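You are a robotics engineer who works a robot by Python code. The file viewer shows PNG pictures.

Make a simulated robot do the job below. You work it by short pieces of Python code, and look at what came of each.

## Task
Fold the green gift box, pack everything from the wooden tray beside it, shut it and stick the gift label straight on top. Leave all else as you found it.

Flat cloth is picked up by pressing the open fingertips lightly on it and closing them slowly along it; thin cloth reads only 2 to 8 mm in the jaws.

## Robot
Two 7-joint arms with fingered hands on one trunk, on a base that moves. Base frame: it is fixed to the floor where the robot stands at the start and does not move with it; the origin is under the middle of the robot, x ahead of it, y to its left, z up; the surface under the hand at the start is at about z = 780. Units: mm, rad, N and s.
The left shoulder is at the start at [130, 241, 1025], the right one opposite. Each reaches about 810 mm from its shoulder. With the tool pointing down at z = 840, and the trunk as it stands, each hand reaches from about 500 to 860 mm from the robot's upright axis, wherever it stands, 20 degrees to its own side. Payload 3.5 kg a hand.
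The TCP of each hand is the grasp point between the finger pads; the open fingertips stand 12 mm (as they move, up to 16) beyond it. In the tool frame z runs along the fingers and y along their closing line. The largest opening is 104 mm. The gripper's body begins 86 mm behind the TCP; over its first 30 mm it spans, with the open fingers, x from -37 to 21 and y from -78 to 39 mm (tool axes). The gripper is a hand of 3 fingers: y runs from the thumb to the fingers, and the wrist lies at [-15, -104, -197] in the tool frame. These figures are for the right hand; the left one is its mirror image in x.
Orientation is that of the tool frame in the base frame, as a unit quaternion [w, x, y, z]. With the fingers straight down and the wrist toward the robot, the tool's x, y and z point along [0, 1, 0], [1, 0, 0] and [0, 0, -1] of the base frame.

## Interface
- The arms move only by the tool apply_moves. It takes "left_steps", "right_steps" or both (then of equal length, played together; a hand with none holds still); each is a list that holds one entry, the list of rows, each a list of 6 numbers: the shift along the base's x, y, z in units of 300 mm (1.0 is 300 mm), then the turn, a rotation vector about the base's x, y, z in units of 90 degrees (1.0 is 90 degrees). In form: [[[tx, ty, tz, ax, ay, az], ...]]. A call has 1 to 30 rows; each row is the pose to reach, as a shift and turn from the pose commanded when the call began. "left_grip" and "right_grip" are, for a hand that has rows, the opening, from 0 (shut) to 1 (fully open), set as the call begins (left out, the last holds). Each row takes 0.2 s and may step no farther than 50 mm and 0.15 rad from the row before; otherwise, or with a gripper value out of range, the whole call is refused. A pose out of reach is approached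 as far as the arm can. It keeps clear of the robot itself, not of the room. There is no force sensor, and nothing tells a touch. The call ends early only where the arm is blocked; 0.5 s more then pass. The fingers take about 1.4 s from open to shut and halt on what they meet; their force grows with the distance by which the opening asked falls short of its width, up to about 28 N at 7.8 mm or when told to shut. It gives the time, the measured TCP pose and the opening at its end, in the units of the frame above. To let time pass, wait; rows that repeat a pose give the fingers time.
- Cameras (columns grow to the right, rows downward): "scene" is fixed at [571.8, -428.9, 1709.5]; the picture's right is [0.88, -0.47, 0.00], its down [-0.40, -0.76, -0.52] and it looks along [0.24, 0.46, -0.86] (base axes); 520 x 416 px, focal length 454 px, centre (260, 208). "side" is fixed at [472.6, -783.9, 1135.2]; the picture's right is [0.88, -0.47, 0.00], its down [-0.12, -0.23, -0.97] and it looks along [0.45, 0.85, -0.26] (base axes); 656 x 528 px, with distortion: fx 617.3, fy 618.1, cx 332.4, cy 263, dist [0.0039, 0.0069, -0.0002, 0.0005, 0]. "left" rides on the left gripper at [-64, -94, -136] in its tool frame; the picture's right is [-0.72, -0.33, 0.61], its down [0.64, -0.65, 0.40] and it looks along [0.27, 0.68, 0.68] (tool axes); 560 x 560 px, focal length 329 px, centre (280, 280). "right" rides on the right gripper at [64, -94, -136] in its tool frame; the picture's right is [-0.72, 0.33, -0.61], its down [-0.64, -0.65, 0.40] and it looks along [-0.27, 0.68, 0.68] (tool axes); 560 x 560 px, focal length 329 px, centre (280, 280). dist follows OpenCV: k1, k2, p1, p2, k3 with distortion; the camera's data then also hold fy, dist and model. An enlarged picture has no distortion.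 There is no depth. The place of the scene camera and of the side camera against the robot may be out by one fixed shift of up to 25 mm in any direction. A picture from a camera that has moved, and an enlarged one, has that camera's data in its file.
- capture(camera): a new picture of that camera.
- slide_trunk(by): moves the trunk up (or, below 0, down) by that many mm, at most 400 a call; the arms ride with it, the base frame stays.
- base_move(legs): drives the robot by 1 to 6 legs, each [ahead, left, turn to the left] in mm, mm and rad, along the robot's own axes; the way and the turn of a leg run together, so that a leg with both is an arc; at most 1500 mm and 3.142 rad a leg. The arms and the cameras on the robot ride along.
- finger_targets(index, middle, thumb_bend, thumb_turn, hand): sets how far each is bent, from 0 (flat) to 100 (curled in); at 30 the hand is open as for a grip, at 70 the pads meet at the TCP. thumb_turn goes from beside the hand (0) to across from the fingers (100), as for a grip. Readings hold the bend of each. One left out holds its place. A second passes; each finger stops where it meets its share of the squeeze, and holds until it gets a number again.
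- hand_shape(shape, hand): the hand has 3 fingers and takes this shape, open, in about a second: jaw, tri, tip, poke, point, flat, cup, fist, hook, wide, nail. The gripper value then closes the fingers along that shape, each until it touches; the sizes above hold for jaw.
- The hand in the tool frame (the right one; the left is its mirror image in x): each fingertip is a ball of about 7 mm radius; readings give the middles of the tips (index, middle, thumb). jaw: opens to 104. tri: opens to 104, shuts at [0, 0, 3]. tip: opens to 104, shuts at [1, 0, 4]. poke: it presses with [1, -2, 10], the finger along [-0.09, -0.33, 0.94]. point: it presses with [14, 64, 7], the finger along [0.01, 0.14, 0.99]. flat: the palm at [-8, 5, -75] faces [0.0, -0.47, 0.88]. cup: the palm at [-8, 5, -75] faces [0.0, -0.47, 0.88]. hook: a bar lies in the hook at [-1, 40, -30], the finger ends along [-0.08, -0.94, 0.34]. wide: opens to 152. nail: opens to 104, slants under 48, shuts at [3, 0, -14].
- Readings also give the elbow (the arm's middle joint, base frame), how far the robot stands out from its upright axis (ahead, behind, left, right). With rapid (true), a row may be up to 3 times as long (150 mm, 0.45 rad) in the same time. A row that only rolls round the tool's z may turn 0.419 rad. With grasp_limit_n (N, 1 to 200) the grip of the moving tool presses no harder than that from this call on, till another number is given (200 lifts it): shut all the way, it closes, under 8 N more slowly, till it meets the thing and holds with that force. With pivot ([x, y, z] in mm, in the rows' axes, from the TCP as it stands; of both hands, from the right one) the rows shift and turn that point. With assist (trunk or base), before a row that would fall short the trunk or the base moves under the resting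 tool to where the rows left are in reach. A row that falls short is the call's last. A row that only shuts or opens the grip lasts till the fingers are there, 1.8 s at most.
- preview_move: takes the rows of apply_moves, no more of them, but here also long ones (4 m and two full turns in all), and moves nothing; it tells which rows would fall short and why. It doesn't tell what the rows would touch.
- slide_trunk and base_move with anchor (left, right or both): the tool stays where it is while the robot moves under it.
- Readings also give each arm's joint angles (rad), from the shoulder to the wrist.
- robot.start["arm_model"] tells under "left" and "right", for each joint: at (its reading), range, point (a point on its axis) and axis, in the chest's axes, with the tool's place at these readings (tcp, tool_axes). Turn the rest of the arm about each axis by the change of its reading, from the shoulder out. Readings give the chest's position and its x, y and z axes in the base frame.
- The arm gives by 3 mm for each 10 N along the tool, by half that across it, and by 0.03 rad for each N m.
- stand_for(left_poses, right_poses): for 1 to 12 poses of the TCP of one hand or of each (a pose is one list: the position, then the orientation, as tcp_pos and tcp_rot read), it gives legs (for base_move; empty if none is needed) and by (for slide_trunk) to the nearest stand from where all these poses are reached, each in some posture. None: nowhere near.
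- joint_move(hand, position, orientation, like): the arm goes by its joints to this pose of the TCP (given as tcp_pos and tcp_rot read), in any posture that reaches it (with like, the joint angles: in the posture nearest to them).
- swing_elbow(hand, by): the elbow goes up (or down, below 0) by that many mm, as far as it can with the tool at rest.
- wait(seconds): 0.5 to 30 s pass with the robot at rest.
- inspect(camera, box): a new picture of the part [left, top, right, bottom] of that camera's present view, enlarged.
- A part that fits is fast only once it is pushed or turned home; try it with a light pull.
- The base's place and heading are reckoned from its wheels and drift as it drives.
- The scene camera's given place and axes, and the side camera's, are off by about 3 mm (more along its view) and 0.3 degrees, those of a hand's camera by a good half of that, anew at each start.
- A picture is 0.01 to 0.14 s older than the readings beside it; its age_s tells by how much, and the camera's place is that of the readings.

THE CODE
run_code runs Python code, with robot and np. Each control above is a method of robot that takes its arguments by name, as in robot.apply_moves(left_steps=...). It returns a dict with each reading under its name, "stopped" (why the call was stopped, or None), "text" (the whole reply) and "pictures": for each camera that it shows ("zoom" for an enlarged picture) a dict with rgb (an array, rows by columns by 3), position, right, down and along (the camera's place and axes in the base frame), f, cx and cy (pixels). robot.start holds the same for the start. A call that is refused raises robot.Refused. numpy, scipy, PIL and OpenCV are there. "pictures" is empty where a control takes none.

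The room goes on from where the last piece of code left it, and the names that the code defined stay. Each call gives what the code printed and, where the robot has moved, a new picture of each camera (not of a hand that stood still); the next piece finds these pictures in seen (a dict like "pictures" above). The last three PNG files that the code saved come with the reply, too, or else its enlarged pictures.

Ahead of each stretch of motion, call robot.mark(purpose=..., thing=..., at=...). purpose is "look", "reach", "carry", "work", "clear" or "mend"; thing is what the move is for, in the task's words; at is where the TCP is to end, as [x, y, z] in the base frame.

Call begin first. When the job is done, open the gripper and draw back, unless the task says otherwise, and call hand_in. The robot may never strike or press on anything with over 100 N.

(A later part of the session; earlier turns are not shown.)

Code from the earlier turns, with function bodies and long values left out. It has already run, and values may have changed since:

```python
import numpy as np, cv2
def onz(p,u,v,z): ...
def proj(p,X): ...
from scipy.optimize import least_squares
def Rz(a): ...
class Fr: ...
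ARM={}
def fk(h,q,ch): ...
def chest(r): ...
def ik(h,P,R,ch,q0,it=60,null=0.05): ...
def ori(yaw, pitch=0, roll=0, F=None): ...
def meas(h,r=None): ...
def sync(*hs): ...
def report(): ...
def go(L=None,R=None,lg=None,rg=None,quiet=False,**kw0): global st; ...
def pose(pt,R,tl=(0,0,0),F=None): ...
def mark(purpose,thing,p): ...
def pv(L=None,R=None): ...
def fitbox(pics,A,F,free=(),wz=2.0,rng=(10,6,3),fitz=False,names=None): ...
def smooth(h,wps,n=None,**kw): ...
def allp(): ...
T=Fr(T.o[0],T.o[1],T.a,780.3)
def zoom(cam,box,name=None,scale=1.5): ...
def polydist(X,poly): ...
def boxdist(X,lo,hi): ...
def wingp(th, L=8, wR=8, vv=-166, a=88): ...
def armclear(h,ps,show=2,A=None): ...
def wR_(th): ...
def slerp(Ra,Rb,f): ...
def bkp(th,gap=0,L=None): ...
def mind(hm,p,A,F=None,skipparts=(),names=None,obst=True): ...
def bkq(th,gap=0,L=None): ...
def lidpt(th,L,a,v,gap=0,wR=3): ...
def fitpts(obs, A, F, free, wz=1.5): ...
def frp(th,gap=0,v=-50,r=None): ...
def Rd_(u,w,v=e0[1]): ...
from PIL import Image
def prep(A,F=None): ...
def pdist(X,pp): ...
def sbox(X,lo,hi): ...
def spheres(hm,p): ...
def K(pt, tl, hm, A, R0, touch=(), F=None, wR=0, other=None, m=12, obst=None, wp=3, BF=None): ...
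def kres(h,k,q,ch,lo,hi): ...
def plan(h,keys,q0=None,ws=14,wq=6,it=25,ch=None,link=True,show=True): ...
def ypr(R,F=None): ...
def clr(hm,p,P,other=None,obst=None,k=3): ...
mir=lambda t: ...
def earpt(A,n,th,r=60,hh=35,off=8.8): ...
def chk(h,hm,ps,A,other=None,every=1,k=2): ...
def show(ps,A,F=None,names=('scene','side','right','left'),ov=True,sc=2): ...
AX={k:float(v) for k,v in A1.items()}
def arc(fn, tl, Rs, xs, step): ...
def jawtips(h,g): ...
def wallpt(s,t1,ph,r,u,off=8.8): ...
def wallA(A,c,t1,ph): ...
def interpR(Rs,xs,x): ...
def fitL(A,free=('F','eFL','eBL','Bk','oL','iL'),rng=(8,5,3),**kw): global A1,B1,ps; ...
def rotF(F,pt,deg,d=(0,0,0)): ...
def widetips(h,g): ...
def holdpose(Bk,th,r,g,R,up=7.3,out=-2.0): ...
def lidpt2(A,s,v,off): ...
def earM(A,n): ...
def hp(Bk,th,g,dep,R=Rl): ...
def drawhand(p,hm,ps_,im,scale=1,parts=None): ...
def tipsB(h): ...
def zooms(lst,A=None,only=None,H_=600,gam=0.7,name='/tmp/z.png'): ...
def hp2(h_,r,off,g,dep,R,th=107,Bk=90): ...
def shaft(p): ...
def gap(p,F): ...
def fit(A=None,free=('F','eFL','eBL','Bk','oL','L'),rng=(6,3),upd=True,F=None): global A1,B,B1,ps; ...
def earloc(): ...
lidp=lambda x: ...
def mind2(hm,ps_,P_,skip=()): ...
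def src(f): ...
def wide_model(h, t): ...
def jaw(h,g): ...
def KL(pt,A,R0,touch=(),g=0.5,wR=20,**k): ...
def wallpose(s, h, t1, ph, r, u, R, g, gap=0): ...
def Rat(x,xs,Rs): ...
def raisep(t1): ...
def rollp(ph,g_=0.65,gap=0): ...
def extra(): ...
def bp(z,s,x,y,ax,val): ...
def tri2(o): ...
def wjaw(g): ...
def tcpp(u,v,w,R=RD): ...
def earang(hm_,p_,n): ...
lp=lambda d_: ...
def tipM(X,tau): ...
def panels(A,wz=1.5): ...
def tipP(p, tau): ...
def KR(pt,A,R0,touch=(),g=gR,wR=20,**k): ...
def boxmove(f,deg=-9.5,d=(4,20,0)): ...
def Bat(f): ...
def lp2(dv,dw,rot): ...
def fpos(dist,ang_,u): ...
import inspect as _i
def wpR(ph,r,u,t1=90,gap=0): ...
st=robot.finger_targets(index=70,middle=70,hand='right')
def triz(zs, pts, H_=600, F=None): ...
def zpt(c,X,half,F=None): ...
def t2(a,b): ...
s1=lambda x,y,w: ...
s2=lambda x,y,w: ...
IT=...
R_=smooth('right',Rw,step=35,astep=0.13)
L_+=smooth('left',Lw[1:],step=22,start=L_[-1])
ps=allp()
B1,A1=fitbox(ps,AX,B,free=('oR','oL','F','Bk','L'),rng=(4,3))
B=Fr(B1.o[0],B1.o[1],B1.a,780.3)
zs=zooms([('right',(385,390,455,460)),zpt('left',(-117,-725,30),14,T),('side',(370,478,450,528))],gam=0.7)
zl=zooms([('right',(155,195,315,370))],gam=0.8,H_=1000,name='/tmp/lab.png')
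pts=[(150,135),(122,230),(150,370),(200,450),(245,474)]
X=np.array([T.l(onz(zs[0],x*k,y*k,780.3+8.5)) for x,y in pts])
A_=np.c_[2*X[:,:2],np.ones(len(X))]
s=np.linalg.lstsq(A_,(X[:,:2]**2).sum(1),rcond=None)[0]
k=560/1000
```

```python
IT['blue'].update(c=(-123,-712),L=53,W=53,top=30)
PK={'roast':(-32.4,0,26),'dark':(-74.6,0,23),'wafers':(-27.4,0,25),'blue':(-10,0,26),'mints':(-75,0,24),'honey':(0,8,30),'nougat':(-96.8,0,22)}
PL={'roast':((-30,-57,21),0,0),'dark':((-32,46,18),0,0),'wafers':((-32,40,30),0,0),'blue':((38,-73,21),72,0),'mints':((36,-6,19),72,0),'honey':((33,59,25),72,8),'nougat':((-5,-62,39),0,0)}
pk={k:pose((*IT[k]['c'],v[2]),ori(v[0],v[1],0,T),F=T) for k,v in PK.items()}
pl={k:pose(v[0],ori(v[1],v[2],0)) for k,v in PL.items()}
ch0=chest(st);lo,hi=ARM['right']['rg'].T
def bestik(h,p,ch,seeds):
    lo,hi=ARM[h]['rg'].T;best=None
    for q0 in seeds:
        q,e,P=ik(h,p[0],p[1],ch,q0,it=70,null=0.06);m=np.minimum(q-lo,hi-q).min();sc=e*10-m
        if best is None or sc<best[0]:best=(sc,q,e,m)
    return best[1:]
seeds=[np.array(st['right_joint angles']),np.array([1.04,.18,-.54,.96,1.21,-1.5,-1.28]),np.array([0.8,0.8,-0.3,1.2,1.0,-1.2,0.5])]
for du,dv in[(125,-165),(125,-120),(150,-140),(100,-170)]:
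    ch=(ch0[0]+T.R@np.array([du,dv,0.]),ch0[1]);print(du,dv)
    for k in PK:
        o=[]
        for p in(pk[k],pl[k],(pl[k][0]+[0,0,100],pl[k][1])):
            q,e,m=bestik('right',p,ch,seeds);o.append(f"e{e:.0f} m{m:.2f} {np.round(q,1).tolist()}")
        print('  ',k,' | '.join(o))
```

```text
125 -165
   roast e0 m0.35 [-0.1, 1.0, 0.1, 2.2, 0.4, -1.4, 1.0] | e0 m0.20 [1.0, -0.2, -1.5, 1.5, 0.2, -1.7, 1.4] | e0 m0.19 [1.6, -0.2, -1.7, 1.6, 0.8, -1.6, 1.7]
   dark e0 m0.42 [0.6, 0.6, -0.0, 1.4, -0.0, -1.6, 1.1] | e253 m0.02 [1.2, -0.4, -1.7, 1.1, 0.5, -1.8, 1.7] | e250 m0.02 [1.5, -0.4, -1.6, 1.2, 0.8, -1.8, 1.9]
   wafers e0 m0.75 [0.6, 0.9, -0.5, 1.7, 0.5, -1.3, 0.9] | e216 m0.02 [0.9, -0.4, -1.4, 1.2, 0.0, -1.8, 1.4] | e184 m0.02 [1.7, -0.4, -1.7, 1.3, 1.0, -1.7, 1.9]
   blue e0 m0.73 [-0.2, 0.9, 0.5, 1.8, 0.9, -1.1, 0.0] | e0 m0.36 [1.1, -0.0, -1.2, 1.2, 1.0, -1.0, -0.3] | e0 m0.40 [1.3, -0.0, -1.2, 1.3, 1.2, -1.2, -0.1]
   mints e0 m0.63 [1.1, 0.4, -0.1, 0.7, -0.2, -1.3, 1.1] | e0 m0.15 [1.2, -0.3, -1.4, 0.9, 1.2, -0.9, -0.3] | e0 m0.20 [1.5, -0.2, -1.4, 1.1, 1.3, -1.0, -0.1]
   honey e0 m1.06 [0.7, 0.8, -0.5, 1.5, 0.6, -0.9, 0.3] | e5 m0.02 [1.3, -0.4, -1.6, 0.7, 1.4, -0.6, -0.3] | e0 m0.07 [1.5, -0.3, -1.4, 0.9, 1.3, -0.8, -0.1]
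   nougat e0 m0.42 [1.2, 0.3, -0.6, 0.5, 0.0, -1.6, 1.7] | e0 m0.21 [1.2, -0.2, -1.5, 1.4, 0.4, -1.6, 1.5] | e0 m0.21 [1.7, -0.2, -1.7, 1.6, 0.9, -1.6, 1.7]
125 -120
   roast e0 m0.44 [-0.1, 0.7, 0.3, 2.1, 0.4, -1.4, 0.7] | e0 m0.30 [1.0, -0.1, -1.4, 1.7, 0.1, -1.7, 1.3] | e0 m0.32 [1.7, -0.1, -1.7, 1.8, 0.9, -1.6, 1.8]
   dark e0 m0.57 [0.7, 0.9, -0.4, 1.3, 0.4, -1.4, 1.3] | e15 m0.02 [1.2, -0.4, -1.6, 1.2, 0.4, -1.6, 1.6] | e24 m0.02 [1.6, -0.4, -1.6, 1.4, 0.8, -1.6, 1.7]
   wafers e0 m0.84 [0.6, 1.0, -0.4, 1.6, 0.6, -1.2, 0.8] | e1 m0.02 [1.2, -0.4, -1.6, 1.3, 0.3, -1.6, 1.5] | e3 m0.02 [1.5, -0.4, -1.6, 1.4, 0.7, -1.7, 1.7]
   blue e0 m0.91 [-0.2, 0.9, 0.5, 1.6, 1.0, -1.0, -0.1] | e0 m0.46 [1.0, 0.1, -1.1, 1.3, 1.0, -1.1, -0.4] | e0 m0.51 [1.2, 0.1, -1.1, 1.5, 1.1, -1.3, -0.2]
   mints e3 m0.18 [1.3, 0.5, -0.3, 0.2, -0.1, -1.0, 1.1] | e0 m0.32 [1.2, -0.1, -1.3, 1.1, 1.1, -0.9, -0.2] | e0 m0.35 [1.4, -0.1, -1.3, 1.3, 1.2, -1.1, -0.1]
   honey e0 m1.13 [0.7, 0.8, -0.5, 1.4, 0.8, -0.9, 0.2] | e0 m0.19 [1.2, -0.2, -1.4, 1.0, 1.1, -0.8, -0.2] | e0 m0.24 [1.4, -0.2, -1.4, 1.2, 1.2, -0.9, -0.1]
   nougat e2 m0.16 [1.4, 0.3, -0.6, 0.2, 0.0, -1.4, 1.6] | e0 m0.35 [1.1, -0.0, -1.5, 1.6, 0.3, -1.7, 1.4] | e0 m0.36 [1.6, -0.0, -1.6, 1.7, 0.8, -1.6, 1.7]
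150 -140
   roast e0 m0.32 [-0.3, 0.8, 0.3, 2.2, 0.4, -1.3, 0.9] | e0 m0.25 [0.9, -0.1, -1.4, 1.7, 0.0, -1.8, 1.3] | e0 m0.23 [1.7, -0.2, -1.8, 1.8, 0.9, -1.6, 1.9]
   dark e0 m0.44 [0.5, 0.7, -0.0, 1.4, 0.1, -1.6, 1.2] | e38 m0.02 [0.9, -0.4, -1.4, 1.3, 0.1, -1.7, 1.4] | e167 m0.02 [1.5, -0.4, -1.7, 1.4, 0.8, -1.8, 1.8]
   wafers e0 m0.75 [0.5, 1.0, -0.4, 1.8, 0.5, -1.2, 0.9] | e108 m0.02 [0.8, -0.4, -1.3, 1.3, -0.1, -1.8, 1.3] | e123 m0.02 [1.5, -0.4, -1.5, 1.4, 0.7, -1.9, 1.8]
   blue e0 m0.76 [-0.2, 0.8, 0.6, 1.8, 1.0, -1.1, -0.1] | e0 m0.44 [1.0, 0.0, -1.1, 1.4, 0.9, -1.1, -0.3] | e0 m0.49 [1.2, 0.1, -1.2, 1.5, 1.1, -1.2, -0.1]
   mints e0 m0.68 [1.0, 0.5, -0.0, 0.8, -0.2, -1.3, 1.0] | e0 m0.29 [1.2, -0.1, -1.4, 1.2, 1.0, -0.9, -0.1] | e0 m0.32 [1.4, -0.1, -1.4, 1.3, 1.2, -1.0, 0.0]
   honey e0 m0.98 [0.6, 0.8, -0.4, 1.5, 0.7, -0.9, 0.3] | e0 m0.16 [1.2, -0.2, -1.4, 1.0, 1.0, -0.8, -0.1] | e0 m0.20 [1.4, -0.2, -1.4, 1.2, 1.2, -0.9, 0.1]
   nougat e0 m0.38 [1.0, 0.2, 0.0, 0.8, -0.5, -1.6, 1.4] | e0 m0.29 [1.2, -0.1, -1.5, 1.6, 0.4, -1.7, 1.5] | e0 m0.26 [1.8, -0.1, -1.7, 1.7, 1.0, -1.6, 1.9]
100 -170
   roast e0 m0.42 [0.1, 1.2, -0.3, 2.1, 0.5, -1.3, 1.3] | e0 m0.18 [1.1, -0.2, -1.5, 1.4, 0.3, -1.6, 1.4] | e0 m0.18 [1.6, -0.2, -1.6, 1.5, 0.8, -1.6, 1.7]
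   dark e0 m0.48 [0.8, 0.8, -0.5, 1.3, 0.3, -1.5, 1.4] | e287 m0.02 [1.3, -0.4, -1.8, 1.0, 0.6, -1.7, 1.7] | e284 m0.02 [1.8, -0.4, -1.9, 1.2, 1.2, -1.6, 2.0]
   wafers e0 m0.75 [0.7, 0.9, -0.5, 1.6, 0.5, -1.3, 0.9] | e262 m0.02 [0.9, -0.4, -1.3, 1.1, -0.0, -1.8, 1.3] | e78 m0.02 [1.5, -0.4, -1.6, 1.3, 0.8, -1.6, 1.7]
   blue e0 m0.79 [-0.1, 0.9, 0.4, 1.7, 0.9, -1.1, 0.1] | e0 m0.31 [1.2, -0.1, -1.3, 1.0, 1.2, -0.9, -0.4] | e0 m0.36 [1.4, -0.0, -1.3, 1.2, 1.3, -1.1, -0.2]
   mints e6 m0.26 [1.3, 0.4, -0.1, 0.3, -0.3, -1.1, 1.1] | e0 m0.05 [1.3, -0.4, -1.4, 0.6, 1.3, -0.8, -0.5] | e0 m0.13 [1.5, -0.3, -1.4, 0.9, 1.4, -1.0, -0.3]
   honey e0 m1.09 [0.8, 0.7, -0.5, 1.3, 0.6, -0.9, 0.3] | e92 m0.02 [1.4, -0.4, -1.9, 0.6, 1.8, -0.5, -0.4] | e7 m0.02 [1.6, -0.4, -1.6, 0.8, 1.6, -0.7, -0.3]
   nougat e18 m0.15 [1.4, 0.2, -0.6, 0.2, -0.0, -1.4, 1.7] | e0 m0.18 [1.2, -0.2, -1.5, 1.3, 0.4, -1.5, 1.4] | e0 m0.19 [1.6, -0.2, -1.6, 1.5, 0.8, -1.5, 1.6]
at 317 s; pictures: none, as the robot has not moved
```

```python
ax0=np.array([87.4,203.8,0])
def chmove(ch,ax,du,dv,th):
    R=Rz(np.radians(th));return (ax+T.R@np.array([du,dv,0.])+R@(ch[0]-ax),R@ch[1])
for du,dv,th in[(70,-175,18),(70,-150,14),(50,-190,24),(90,-160,15)]:
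    ch=chmove(ch0,ax0,du,dv,th);print(du,dv,th,'shoulder',np.round(T.l(fk('right',seeds[0],ch)[2][1])))
    for k in PK:
        o=[]
        for p in(pk[k],pl[k],(pl[k][0]+[0,0,100],pl[k][1])):
            q,e,m=bestik('right',p,ch,seeds);o.append(f"e{e:.0f} m{m:.2f} {np.round(q,1).tolist()}")
        print('  ',k,' | '.join(o))
```

```text
70 -175 18 shoulder [-442. -379.  379.]
   roast e0 m0.35 [-0.4, 0.6, 0.7, 2.2, 0.4, -1.4, 0.8] | e0 m0.28 [1.0, 0.1, -1.3, 1.6, 0.2, -1.7, 1.4] | e0 m0.42 [1.7, 0.2, -1.8, 1.8, 0.9, -1.6, 1.9]
   dark e0 m0.63 [1.4, 1.5, -1.7, 1.4, -2.2, 1.1, -1.3] | e0 m0.19 [1.2, -0.2, -1.4, 1.1, 0.3, -1.6, 1.6] | e0 m0.22 [1.6, -0.2, -1.6, 1.3, 0.7, -1.6, 1.7]
   wafers e0 m0.79 [-0.0, 1.3, -0.0, 1.7, 0.6, -1.0, 1.2] | e0 m0.22 [1.2, -0.2, -1.5, 1.2, 0.4, -1.6, 1.6] | e0 m0.25 [1.6, -0.2, -1.6, 1.3, 0.8, -1.7, 1.7]
   blue e0 m0.76 [-0.4, 0.6, 1.0, 1.7, 0.9, -1.2, -0.2] | e0 m0.68 [1.0, 0.3, -0.9, 1.4, 0.9, -1.1, -0.3] | e0 m0.70 [1.2, 0.3, -0.9, 1.5, 1.0, -1.3, -0.1]
   mints e0 m0.68 [1.5, 1.1, -1.9, 0.7, -2.0, 1.0, -1.6] | e0 m0.49 [1.1, 0.1, -1.0, 1.1, 0.9, -1.1, -0.3] | e0 m0.53 [1.2, 0.1, -1.0, 1.3, 1.0, -1.2, -0.1]
   honey e0 m1.03 [0.3, 1.1, -0.2, 1.5, 0.8, -0.8, 0.5] | e0 m0.37 [1.1, -0.0, -1.0, 1.0, 0.9, -0.9, -0.3] | e0 m0.42 [1.2, 0.0, -1.0, 1.2, 1.0, -1.1, -0.1]
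   nougat e0 m0.42 [1.0, 0.5, 0.2, 0.7, -0.5, -1.6, 1.5] | e0 m0.33 [1.1, 0.2, -1.3, 1.6, 0.3, -1.7, 1.5] | e0 m0.44 [1.8, 0.2, -1.7, 1.7, 0.9, -1.6, 1.8]
70 -150 14 shoulder [-457. -364.  379.]
   roast e0 m0.43 [-0.3, 0.6, 0.6, 2.1, 0.4, -1.4, 0.7] | e0 m0.30 [1.0, 0.1, -1.3, 1.7, 0.2, -1.7, 1.4] | e0 m0.43 [1.7, 0.1, -1.7, 1.8, 0.9, -1.6, 1.9]
   dark e0 m0.51 [1.7, 1.3, -2.1, 1.3, -2.2, 1.1, -1.3] | e0 m0.19 [1.2, -0.2, -1.5, 1.2, 0.3, -1.6, 1.5] | e0 m0.22 [1.6, -0.2, -1.6, 1.3, 0.8, -1.6, 1.7]
   wafers e0 m0.88 [0.2, 1.2, -0.2, 1.6, 0.6, -1.1, 1.0] | e0 m0.21 [1.2, -0.2, -1.5, 1.2, 0.4, -1.6, 1.6] | e0 m0.24 [1.6, -0.2, -1.6, 1.4, 0.8, -1.6, 1.7]
   blue e0 m0.84 [-0.3, 0.7, 0.9, 1.6, 1.0, -1.1, -0.2] | e0 m0.65 [1.0, 0.2, -0.9, 1.3, 1.0, -1.1, -0.3] | e0 m0.68 [1.2, 0.3, -0.9, 1.5, 1.1, -1.3, -0.2]
   mints e0 m0.18 [1.3, 0.7, -0.5, 0.2, 0.2, -1.0, 1.1] | e0 m0.46 [1.1, 0.1, -1.0, 1.1, 0.9, -1.1, -0.3] | e0 m0.50 [1.2, 0.1, -1.0, 1.3, 1.0, -1.2, -0.2]
   honey e0 m1.14 [0.5, 1.0, -0.3, 1.4, 0.8, -0.8, 0.3] | e0 m0.36 [1.1, -0.0, -1.1, 1.0, 1.0, -0.8, -0.3] | e0 m0.40 [1.3, -0.0, -1.0, 1.2, 1.0, -1.0, -0.1]
   nougat e0 m0.27 [1.3, 0.6, -0.5, 0.3, 0.0, -1.4, 1.6] | e0 m0.35 [1.1, 0.2, -1.3, 1.6, 0.3, -1.7, 1.5] | e0 m0.45 [1.7, 0.2, -1.7, 1.7, 0.9, -1.6, 1.8]
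50 -190 24 shoulder [-441. -377.  379.]
   roast e0 m0.36 [-0.4, 0.5, 0.8, 2.2, 0.4, -1.4, 0.7] | e0 m0.28 [0.7, 0.0, -0.8, 1.6, -0.2, -1.7, 1.1] | e0 m0.41 [1.7, 0.3, -1.7, 1.8, 0.9, -1.6, 1.9]
   dark e0 m0.68 [-0.2, 1.3, 0.2, 1.4, 0.7, -1.3, 1.7] | e0 m0.29 [1.2, -0.1, -1.4, 1.2, 0.3, -1.6, 1.6] | e0 m0.33 [1.6, -0.1, -1.6, 1.3, 0.8, -1.6, 1.7]
   wafers e0 m0.69 [-0.0, 0.8, 0.5, 1.7, 0.4, -1.3, 0.7] | e0 m0.32 [1.2, -0.1, -1.4, 1.2, 0.4, -1.6, 1.6] | e0 m0.36 [1.7, -0.0, -1.6, 1.4, 0.9, -1.6, 1.8]
   blue e0 m0.72 [-0.4, 0.6, 1.1, 1.7, 0.9, -1.2, -0.2] | e0 m0.77 [1.0, 0.4, -0.8, 1.4, 1.0, -1.1, -0.3] | e0 m0.70 [1.1, 0.4, -0.8, 1.5, 1.0, -1.3, -0.1]
   mints e0 m0.67 [0.8, 1.0, -0.3, 0.7, 0.4, -1.3, 1.3] | e0 m0.58 [1.1, 0.2, -0.9, 1.2, 0.9, -1.1, -0.2] | e0 m0.63 [1.2, 0.2, -0.9, 1.3, 1.0, -1.3, -0.1]
   honey e0 m1.03 [0.1, 1.2, -0.1, 1.5, 0.8, -0.7, 0.6] | e0 m0.46 [1.1, 0.1, -0.9, 1.0, 0.9, -0.9, -0.3] | e0 m0.50 [1.2, 0.1, -0.9, 1.2, 0.9, -1.1, -0.1]
   nougat e0 m0.42 [1.0, 0.6, 0.3, 0.7, -0.5, -1.6, 1.5] | e0 m0.32 [1.1, 0.3, -1.3, 1.6, 0.3, -1.7, 1.5] | e0 m0.43 [1.7, 0.3, -1.7, 1.7, 0.9, -1.6, 1.8]
90 -160 15 shoulder [-433. -372.  379.]
   roast e0 m0.34 [-0.4, 0.6, 0.7, 2.2, 0.4, -1.3, 0.7] | e0 m0.26 [0.7, -0.1, -0.9, 1.7, -0.2, -1.7, 1.1] | e0 m0.41 [1.7, 0.1, -1.8, 1.8, 0.9, -1.6, 2.0]
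   dark e0 m0.61 [0.2, 1.2, -0.1, 1.4, 0.6, -1.4, 1.6] | e0 m0.17 [1.2, -0.2, -1.5, 1.2, 0.3, -1.6, 1.6] | e0 m0.19 [1.6, -0.2, -1.6, 1.4, 0.8, -1.7, 1.8]
   wafers e0 m0.77 [0.0, 1.3, -0.1, 1.7, 0.6, -1.0, 1.1] | e0 m0.20 [1.2, -0.2, -1.5, 1.3, 0.4, -1.6, 1.6] | e0 m0.22 [1.6, -0.2, -1.6, 1.4, 0.8, -1.6, 1.8]
   blue e0 m0.77 [-0.4, 0.7, 1.0, 1.7, 1.0, -1.2, -0.2] | e0 m0.67 [1.0, 0.3, -0.9, 1.4, 0.9, -1.1, -0.3] | e0 m0.69 [1.1, 0.3, -0.9, 1.6, 1.0, -1.3, -0.1]
   mints e0 m0.72 [0.9, 0.9, -0.4, 0.8, 0.3, -1.3, 1.3] | e0 m0.48 [1.1, 0.1, -1.0, 1.2, 0.9, -1.1, -0.2] | e0 m0.52 [1.2, 0.1, -1.0, 1.4, 1.0, -1.3, -0.1]
   honey e0 m1.00 [0.3, 1.1, -0.2, 1.5, 0.8, -0.8, 0.4] | e0 m0.37 [1.1, -0.0, -1.1, 1.1, 0.9, -0.9, -0.2] | e0 m0.41 [1.2, 0.0, -1.0, 1.3, 1.0, -1.1, -0.1]
   nougat e0 m0.40 [1.0, 0.4, 0.3, 0.8, -0.5, -1.6, 1.4] | e0 m0.30 [1.1, 0.1, -1.4, 1.7, 0.3, -1.7, 1.5] | e0 m0.44 [1.8, 0.2, -1.8, 1.8, 0.9, -1.6, 1.9]
at 317 s; pictures: none, as the robot has not moved
```

```python
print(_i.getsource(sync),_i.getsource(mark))
th=np.radians(24);d=(Rz(-th/2)@Rz(T.a-0.132)@np.array([55,-185,0.]))/np.sinc(th/2/np.pi)
robot.mark(purpose='reach',thing='things on the wooden tray',at=[float(x) for x in T.w((-48,-341,160))])
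st=robot.base_move(legs=[[float(d[0]),float(d[1]),float(th)]]);print(st['text']);sync();report()
ax1=np.array([*st['robot x, y, heading'][:2],0]) if 'robot x, y, heading' in st else None
print(None if ax1 is None else T.l(ax1))
ps=allp();show(ps,AX,B)
```

```text
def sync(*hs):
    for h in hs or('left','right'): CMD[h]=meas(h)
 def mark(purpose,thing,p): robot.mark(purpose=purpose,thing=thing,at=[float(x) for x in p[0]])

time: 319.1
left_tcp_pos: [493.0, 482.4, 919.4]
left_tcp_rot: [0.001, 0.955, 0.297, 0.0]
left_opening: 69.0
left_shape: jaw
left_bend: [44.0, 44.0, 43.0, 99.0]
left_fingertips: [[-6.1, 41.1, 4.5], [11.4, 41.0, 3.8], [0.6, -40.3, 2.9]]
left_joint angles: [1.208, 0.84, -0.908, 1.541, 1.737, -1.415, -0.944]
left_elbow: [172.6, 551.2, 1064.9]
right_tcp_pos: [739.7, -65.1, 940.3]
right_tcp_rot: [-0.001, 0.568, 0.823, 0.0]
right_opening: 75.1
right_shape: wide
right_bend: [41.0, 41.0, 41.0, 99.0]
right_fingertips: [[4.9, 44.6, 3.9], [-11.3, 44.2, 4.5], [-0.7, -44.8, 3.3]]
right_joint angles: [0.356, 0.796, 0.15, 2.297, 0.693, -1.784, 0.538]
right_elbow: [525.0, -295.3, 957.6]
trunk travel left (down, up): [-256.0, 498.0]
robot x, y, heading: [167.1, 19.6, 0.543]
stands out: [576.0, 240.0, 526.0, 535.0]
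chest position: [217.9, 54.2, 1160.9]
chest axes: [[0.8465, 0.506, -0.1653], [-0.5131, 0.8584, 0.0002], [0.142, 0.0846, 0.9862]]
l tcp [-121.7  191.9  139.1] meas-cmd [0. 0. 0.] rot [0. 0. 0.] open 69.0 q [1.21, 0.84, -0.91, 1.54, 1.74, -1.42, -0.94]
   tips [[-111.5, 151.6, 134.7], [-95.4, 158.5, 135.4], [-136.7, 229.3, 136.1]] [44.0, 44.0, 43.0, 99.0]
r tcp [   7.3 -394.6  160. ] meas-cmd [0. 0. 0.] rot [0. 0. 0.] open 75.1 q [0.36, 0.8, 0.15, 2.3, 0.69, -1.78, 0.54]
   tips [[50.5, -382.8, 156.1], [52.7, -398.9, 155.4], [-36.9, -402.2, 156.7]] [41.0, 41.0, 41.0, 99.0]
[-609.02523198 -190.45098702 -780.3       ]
at 319 s; pictures: scene, right, left, side, fixed.png, hands.png
```

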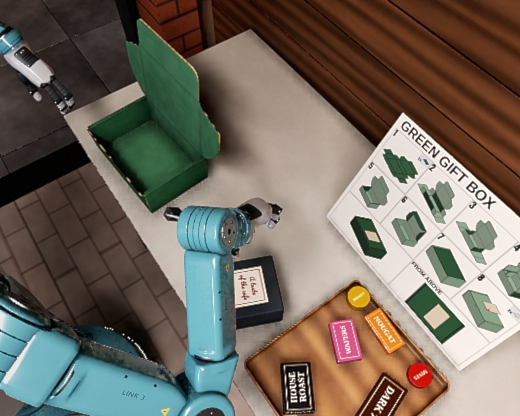

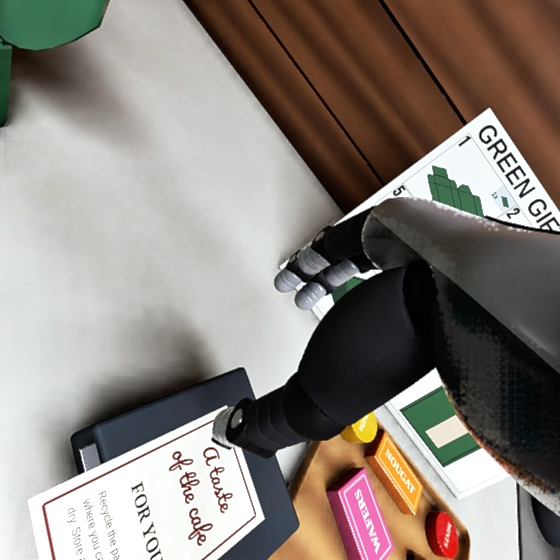

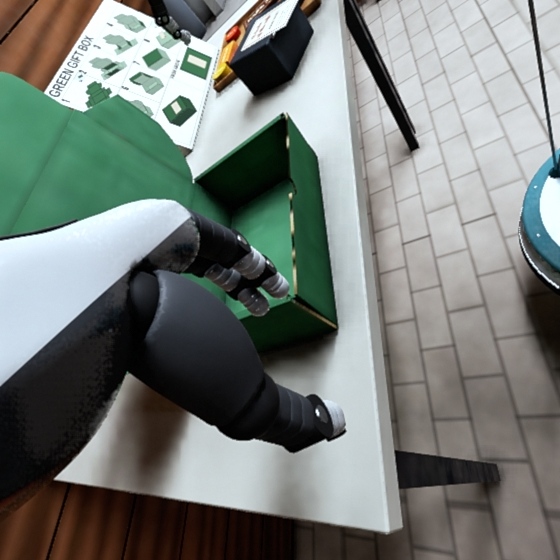

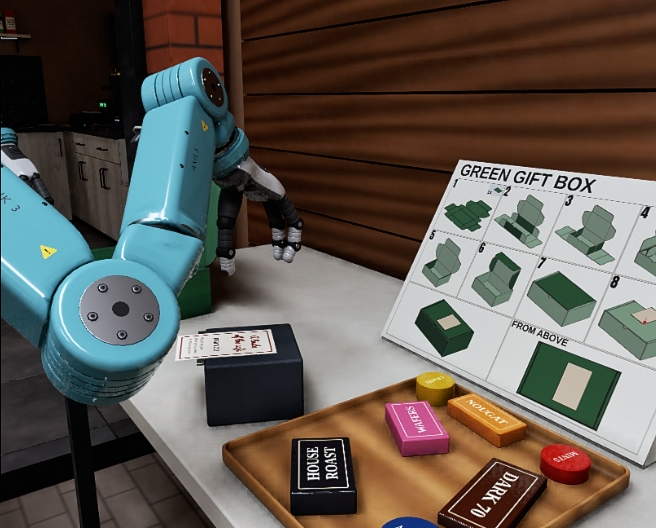

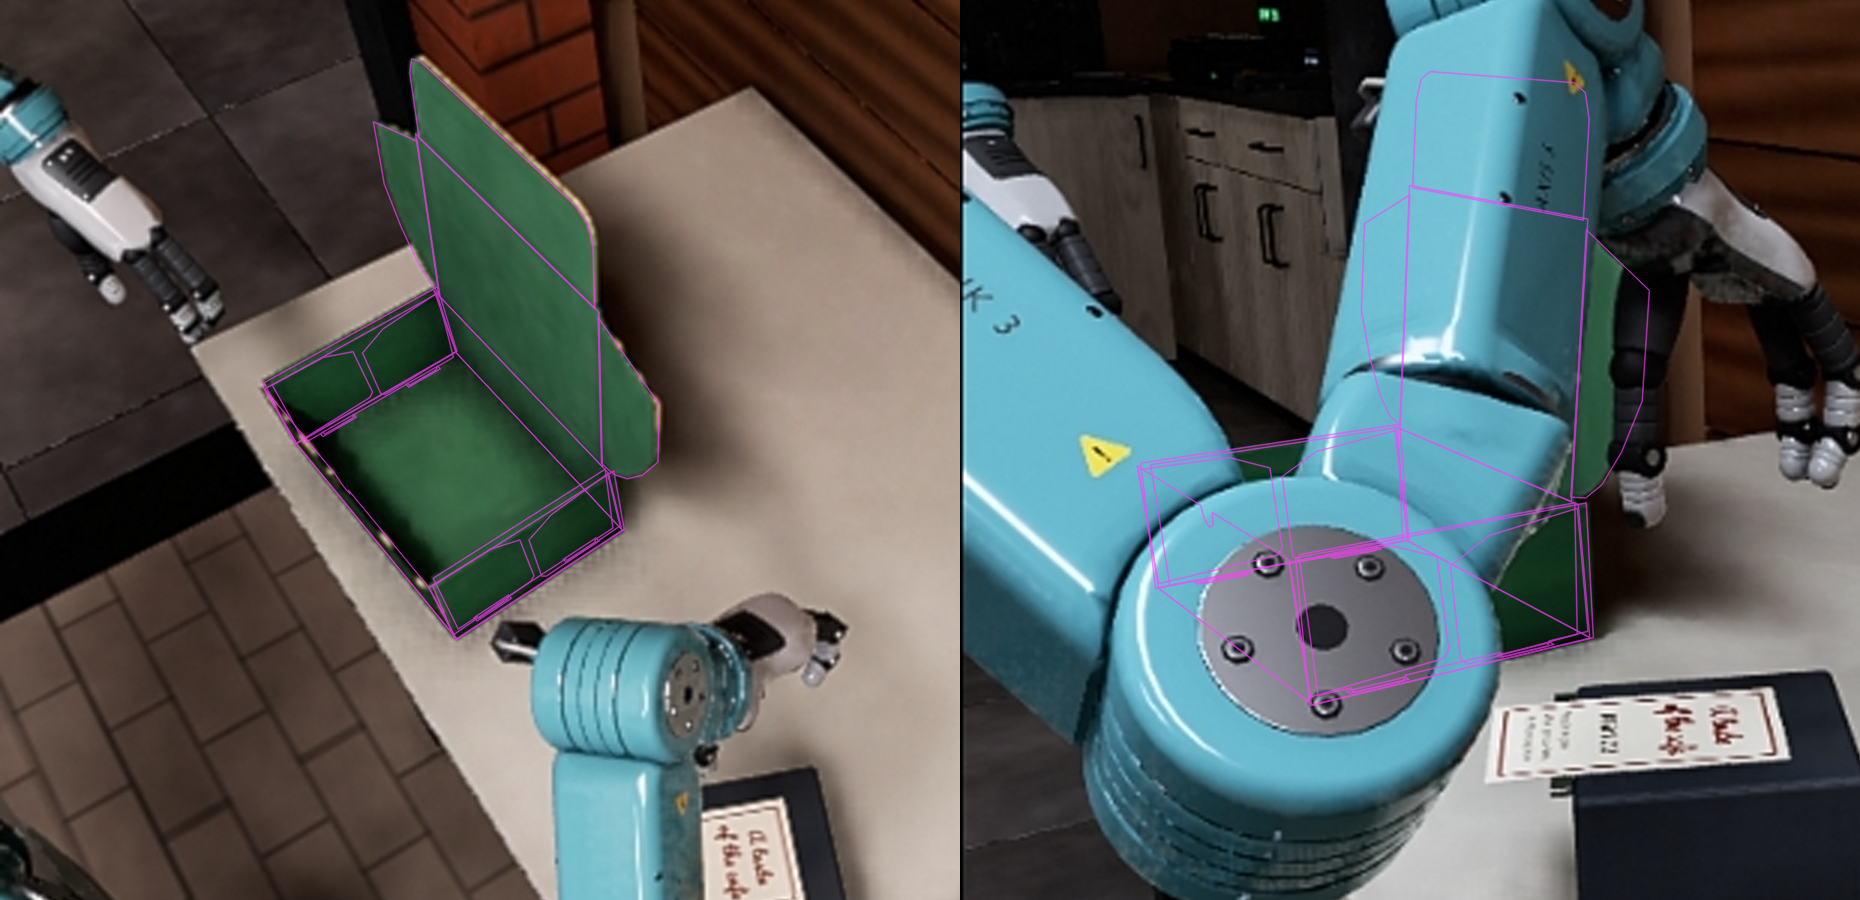

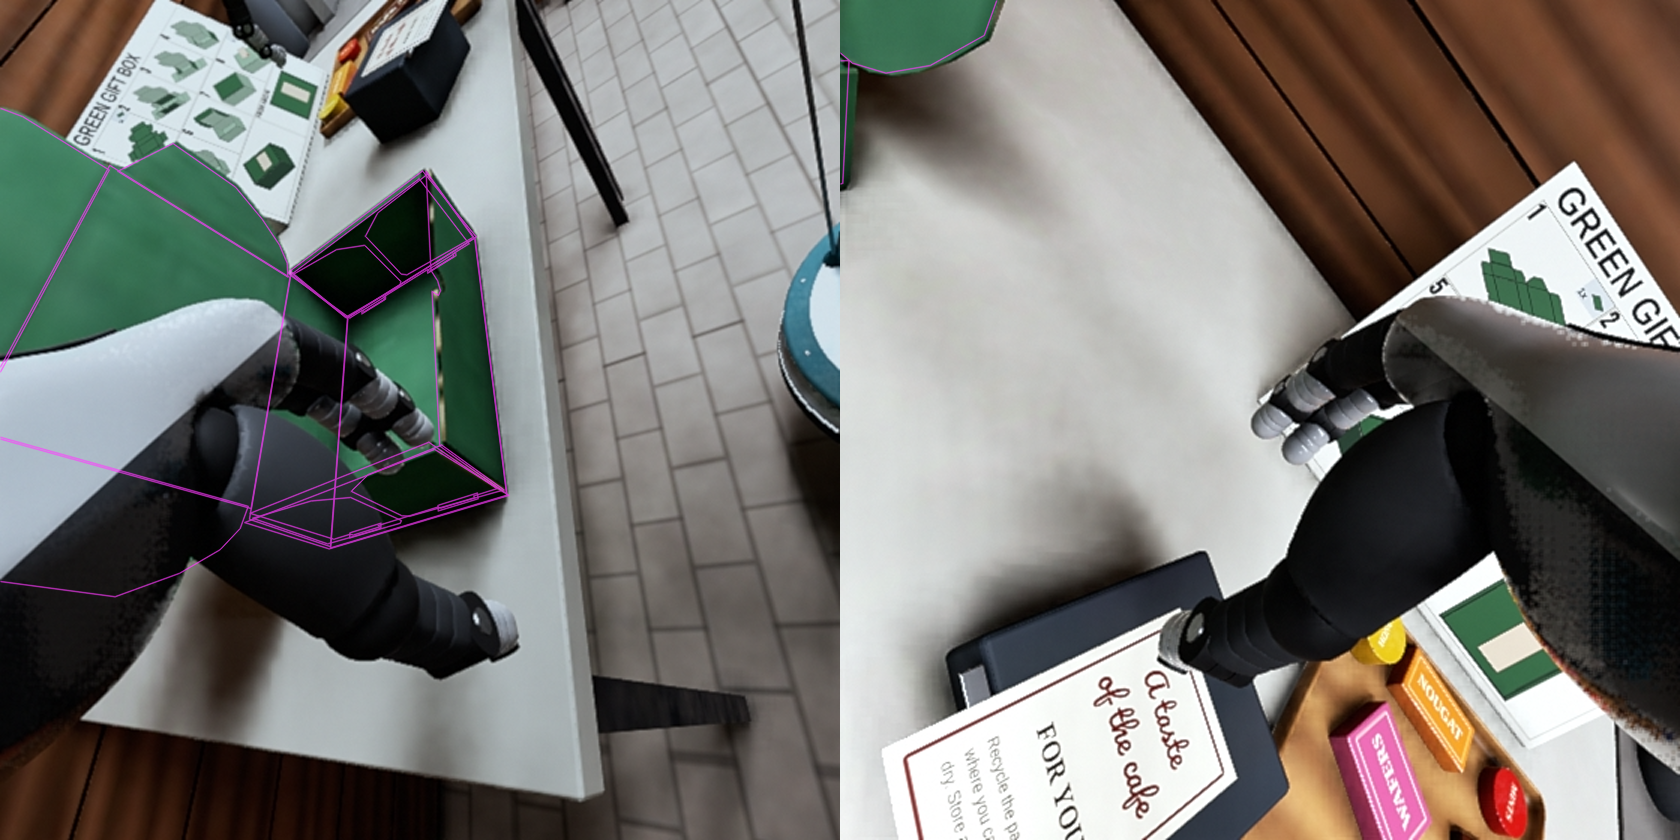

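```python
def itcorners(k,it=None):
    it=it or IT[k];a=np.radians(it['a']);e=np.array([np.cos(a),np.sin(a),0]);n=np.array([-np.sin(a),np.cos(a),0]);c=np.array([*it['c'],it['top']])
    if it.get('rd'): return np.array([c+it['W']/2*np.array([np.cos(t),np.sin(t),0]) for t in np.linspace(0,2*np.pi,24,endpoint=False)])
    return np.array([c+sx*it['L']/2*e+sy*it['W']/2*n for sx,sy in[(1,1),(1,-1),(-1,-1),(-1,1)]])
LAB=np.array([(-152.0,-328.3,75),(-183.4,-397.4,75),(-79.5,-445.5,75),(-47.8,-376,75)])
def drawz(z,polys,H_=700,gam=0.7):
    s=H_/z['rgb'].shape[0];im=cv2.resize(z['rgb'],None,fx=s,fy=s,interpolation=cv2.INTER_CUBIC);im=np.ascontiguousarray(np.clip(255*(im/255.)**gam,0,255).astype(np.uint8))
    for P in polys:
        if ((P-z['position'])@z['along']).min()<10: continue
        uv=proj(z,P)*s;cv2.polylines(im,[np.round(uv*16).astype(np.int32)],True,(0,255,255),1,cv2.LINE_AA,4)
    return im
def zi(lst,polys=None,H_=700,gam=0.7,name='/tmp/z.png'):
    polys=polys if polys is not None else [T.w(itcorners(k)) for k in IT if not IT[k].get('gone')]+[T.w(LAB)]
    zs=[zoom(c,b) for c,b in lst];Image.fromarray(np.concatenate([drawz(z,polys,H_,gam)[:H_] for z in zs],1)).save(name);return zs
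zs=zi([('right',(10,340,290,560)),('right',(310,400,470,560))],H_=900)
```

```text
at 319 s; pictures: z.png
```

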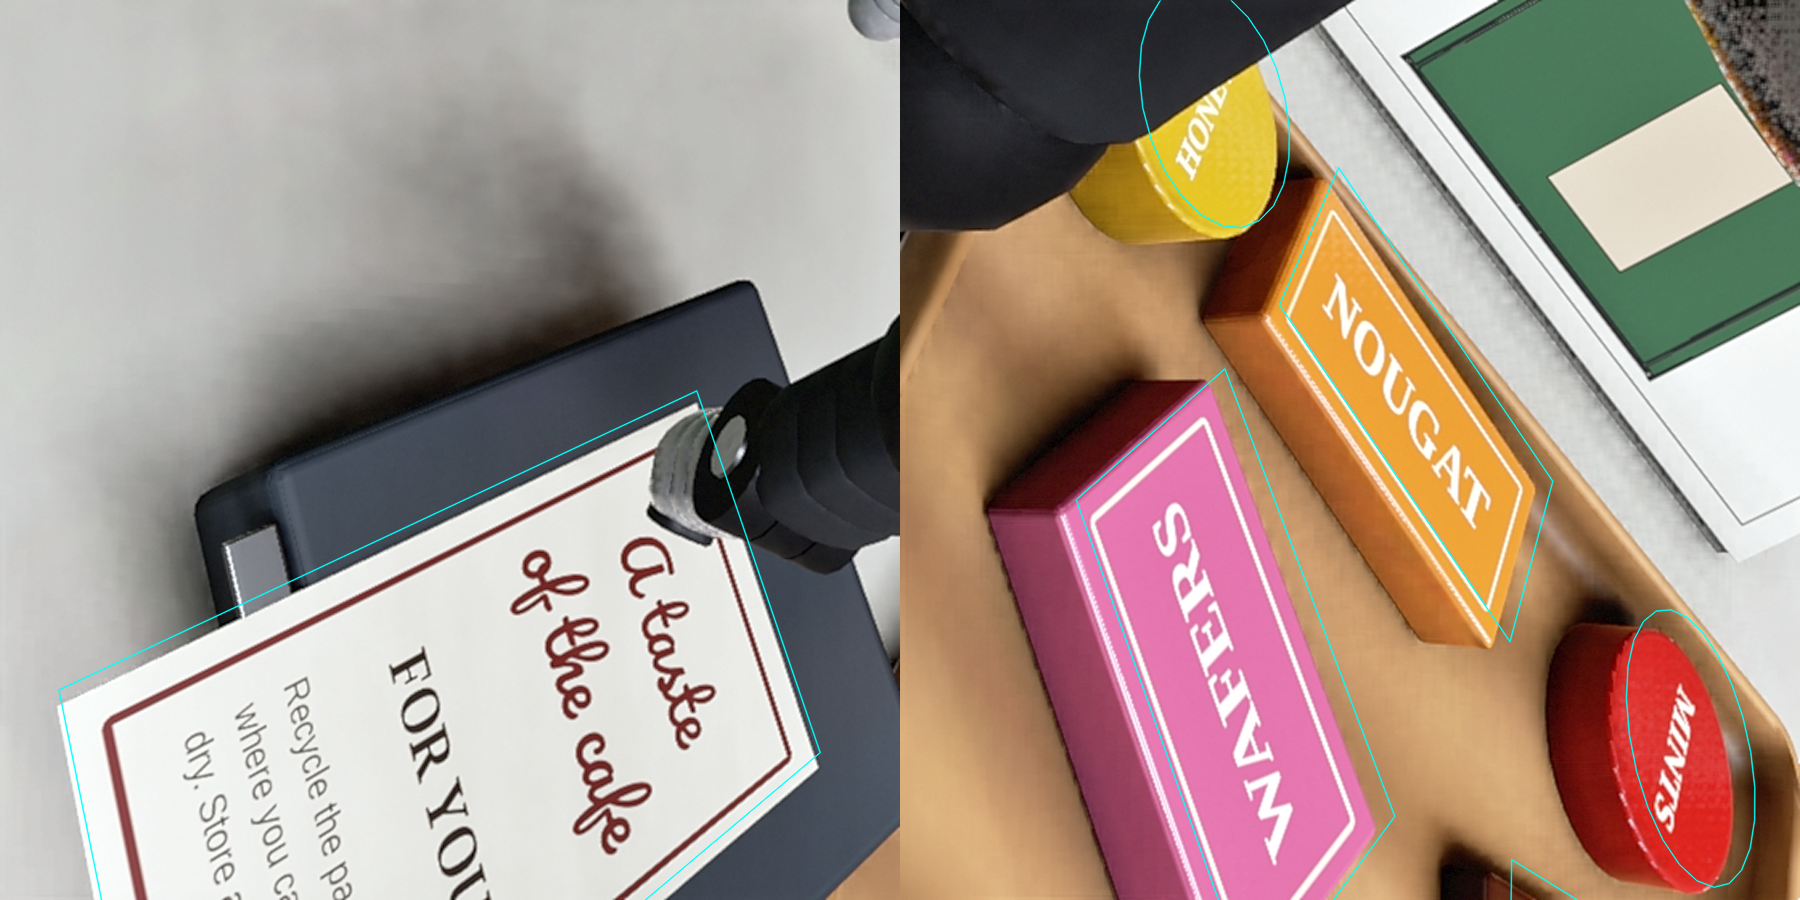

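```python
k=560/900
OB=[(zs[0],57,705,LAB[0]),(zs[0],695,404,LAB[3]),(zs[0],818,767,LAB[2]),(zs[1],1062-900,512,itcorners('wafers')[1]),(zs[1],1208-900,381,itcorners('wafers')[0]),(zs[1],1375-900,830,itcorners('wafers')[3]),(zs[1],1266-900,317,itcorners('nougat')[1]),(zs[1],1536-900,491,itcorners('nougat')[3]),(zs[1],1492-900,647,itcorners('nougat')[2])]
for z,x,y,X in OB:
    Y=T.l(onz(z,x*k,y*k,780.3+X[2]));print(X.round(1),Y.round(1))
print(itcorners('wafers').round(1),itcorners('nougat').round(1))
```

```text
[-152.  -328.3   75. ] [-153.2 -329.8   75. ]
[ -47.8 -376.    75. ] [ -50.1 -377.7   75. ]
[ -79.5 -445.5   75. ] [ -81.7 -446.7   75. ]
[  50.1 -561.4   26.7] [   2.9 -537.1   26.7]
[   6.6 -538.9   26.7] [  45.1 -558.6   26.7]
[ -29.5 -608.4   26.7] [   9.  -626.9   26.7]
[ 110.7 -575.9   25.1] [  67.7 -569.1   25.1]
[  62.5 -654.9   25.1] [  95.  -655.    25.1]
[ 100.7 -659.5   25.1] [  58.1 -650.2   25.1]
[[   6.6 -538.9   26.7]
 [  50.1 -561.4   26.7]
 [  14.  -630.9   26.7]
 [ -29.5 -608.4   26.7]] [[  72.5 -571.3   25.1]
 [ 110.7 -575.9   25.1]
 [ 100.7 -659.5   25.1]
 [  62.5 -654.9   25.1]]
at 319 s; pictures: none, as the robot has not moved
```

```python
zA=zs[1];zLab1=zs[0]
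print(t2((333,572),(345,893)))
def elb(h='right'): return np.round(T.l(np.array(st[h+'_elbow'])))
Rw=[pose((-85,-500,150),ori(-15,0,0,T),F=T),pose((-123,-601,100),ori(-32.4,0,0,T),F=T)]
R_=smooth('right',Rw,step=32)
print(len(R_),pv(None,R_));HR50=wjaw(0.5)[0];chk('right',HR50,R_,None,every=2)
mark('reach','HOUSE ROAST pack',R_[-1])
go(None,R_);print(elb())
ps=allp()
zs=zi([('right',(130,130,430,430)),('right',(130,0,430,300))],H_=900)
```

```text
(array([ -64.94627216, -477.40389739,    7.67588339]), 1.2)
10 ok
  r 0 [   2. -412.  159.] stand/mid3:56 label/th3:62
  r 2 [ -15. -470.  155.] stand/mid3:52 label/th3:63
  r 4 [ -33. -528.  151.] stand/th3:50 label/th3:72
  r 6 [ -55. -580.  131.] stand/idx3:59 label/th3:96
  r 8 [ -78. -630.  106.] table/mid3:92 stand/th2:100
  r 9 [ -83. -641.  100.] table/mid3:86 stand/th2:110
["right joints allow a turn about the tool's z of: [0.524, -3.84]"]
l tcp [-121.7  191.9  139. ] meas-cmd [ 0.   0.  -0.1] rot [0. 0. 0.] open 69.0 q [1.21, 0.84, -0.91, 1.54, 1.74, -1.42, -0.94]
   tips [[-111.5, 151.6, 134.6], [-95.4, 158.5, 135.3], [-136.7, 229.3, 136.0]] [44.0, 44.0, 43.0, 99.0]
r tcp [ -83.2 -641.4  100.1] meas-cmd [-0.1 -0.3  0.1] rot [-0.2 -0.2 -0. ] open 75.1 q [-0.29, 0.54, 0.94, 2.28, 0.46, -1.68, 0.57]
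   tips [[-42.9, -662.3, 95.8], [-54.6, -676.9, 95.8], [-119.4, -615.1, 96.6]] [41.0, 41.0, 41.0, 99.0]
[-457. -577.  150.]
at 322 s; pictures: scene, right, side, z.png
```

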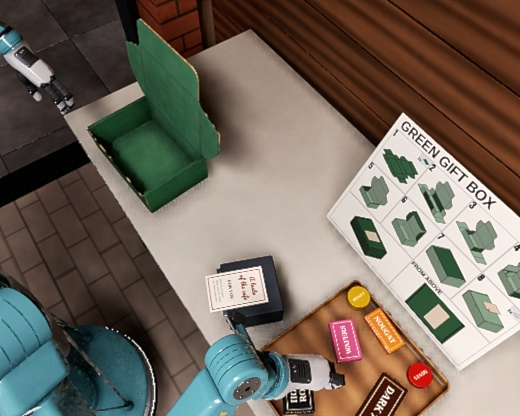

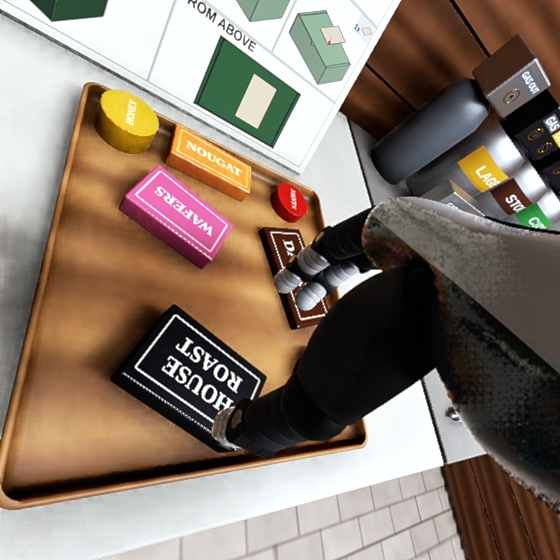

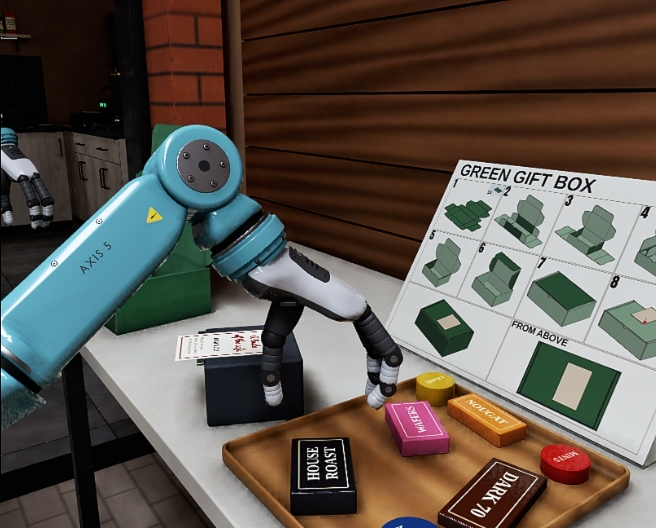

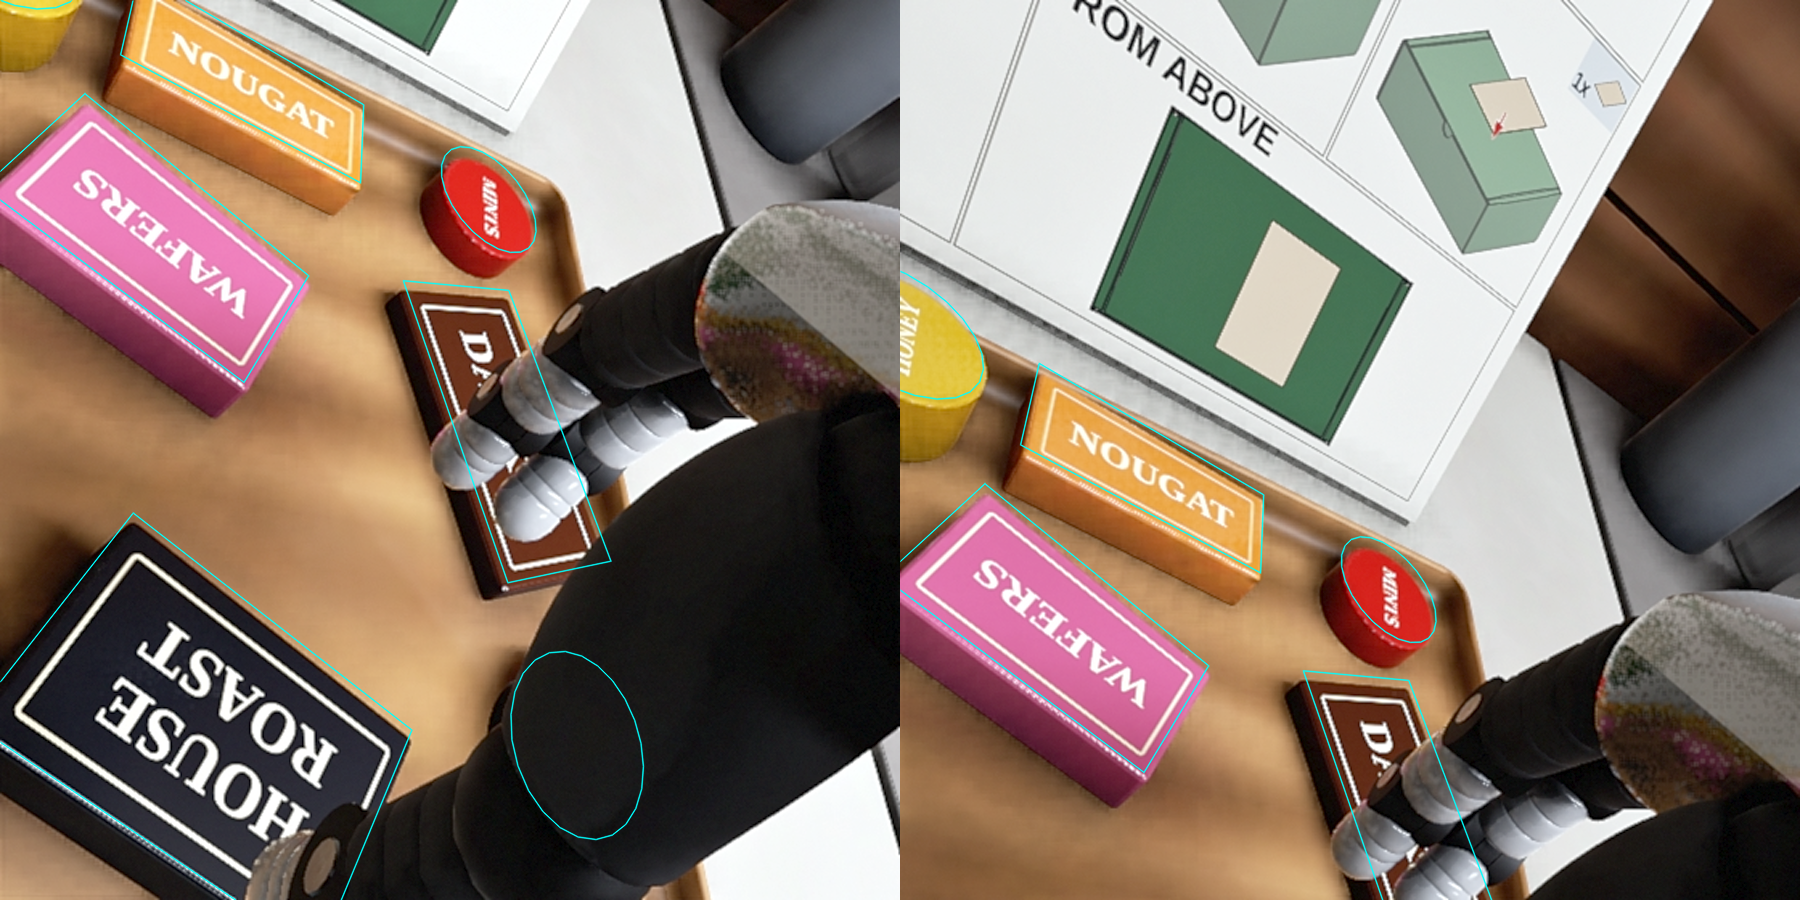

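```python
k=560/900;wc=itcorners('wafers');nc=itcorners('nougat')
O1=[(zA,1062-900,512,wc[0]),(zA,1208-900,381,wc[1]),(zA,1375-900,830,wc[2]),(zA,1266-900,317,nc[0]),(zA,1536-900,491,nc[2]),(zA,1492-900,647,nc[3])]
O2=[(zs[0],133,521,(-74.4,-577.6,30.5)),(zs[0],409,738,(-121.4,-651.5,30.3)),(zs[0],88,104,wc[1]),(zs[0],305,283,wc[2]),(zs[0],243,388,wc[3]),(zs[0],362,113,nc[2]),(zs[0],360,188,nc[3]),(zs[0],400,290,(32.7,-674.4,18.8)),(zs[0],505,590,(-72.3,-703.2,18.8))]
def offfit(O,k):
    def res(d): return np.concatenate([(proj(z,T.w(np.array([X])+d))[0]-np.array([x,y])*k)/z['f']*np.linalg.norm(T.w(X)-z['position']) for z,x,y,X in O])
    s=least_squares(res,np.zeros(3));return s.x.round(1),np.abs(s.fun).mean().round(2)
print(offfit(O1+O2,k),offfit(O1,k),offfit(O2,k))
zf=zooms([('side',(255,330,415,420)),('scene',(290,350,360,410))],H_=800,gam=0.7,name='/tmp/z2.png')
p,R=meas('right');X=np.array(st['right_fingertips'])@R.T+p
for z in zf:print(np.round(proj(z,X)*800/z['rgb'].shape[0]).tolist(),z['f']*800/z['rgb'].shape[0]/np.linalg.norm(X[0]-z['position']))
```

```text
(array([-1. , -1.4, -3.8]), np.float64(0.63)) (array([-1.1, -1.9, -4.9]), np.float64(0.34)) (array([-1. , -1.2, -2.7]), np.float64(0.37))
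[[711.0, 530.0], [722.0, 590.0], [102.0, 564.0]] 6.597736110073442
[[502.0, 343.0], [516.0, 493.0], [-169.0, 443.0]] 7.026941691432603
at 322 s; pictures: z2.png
```

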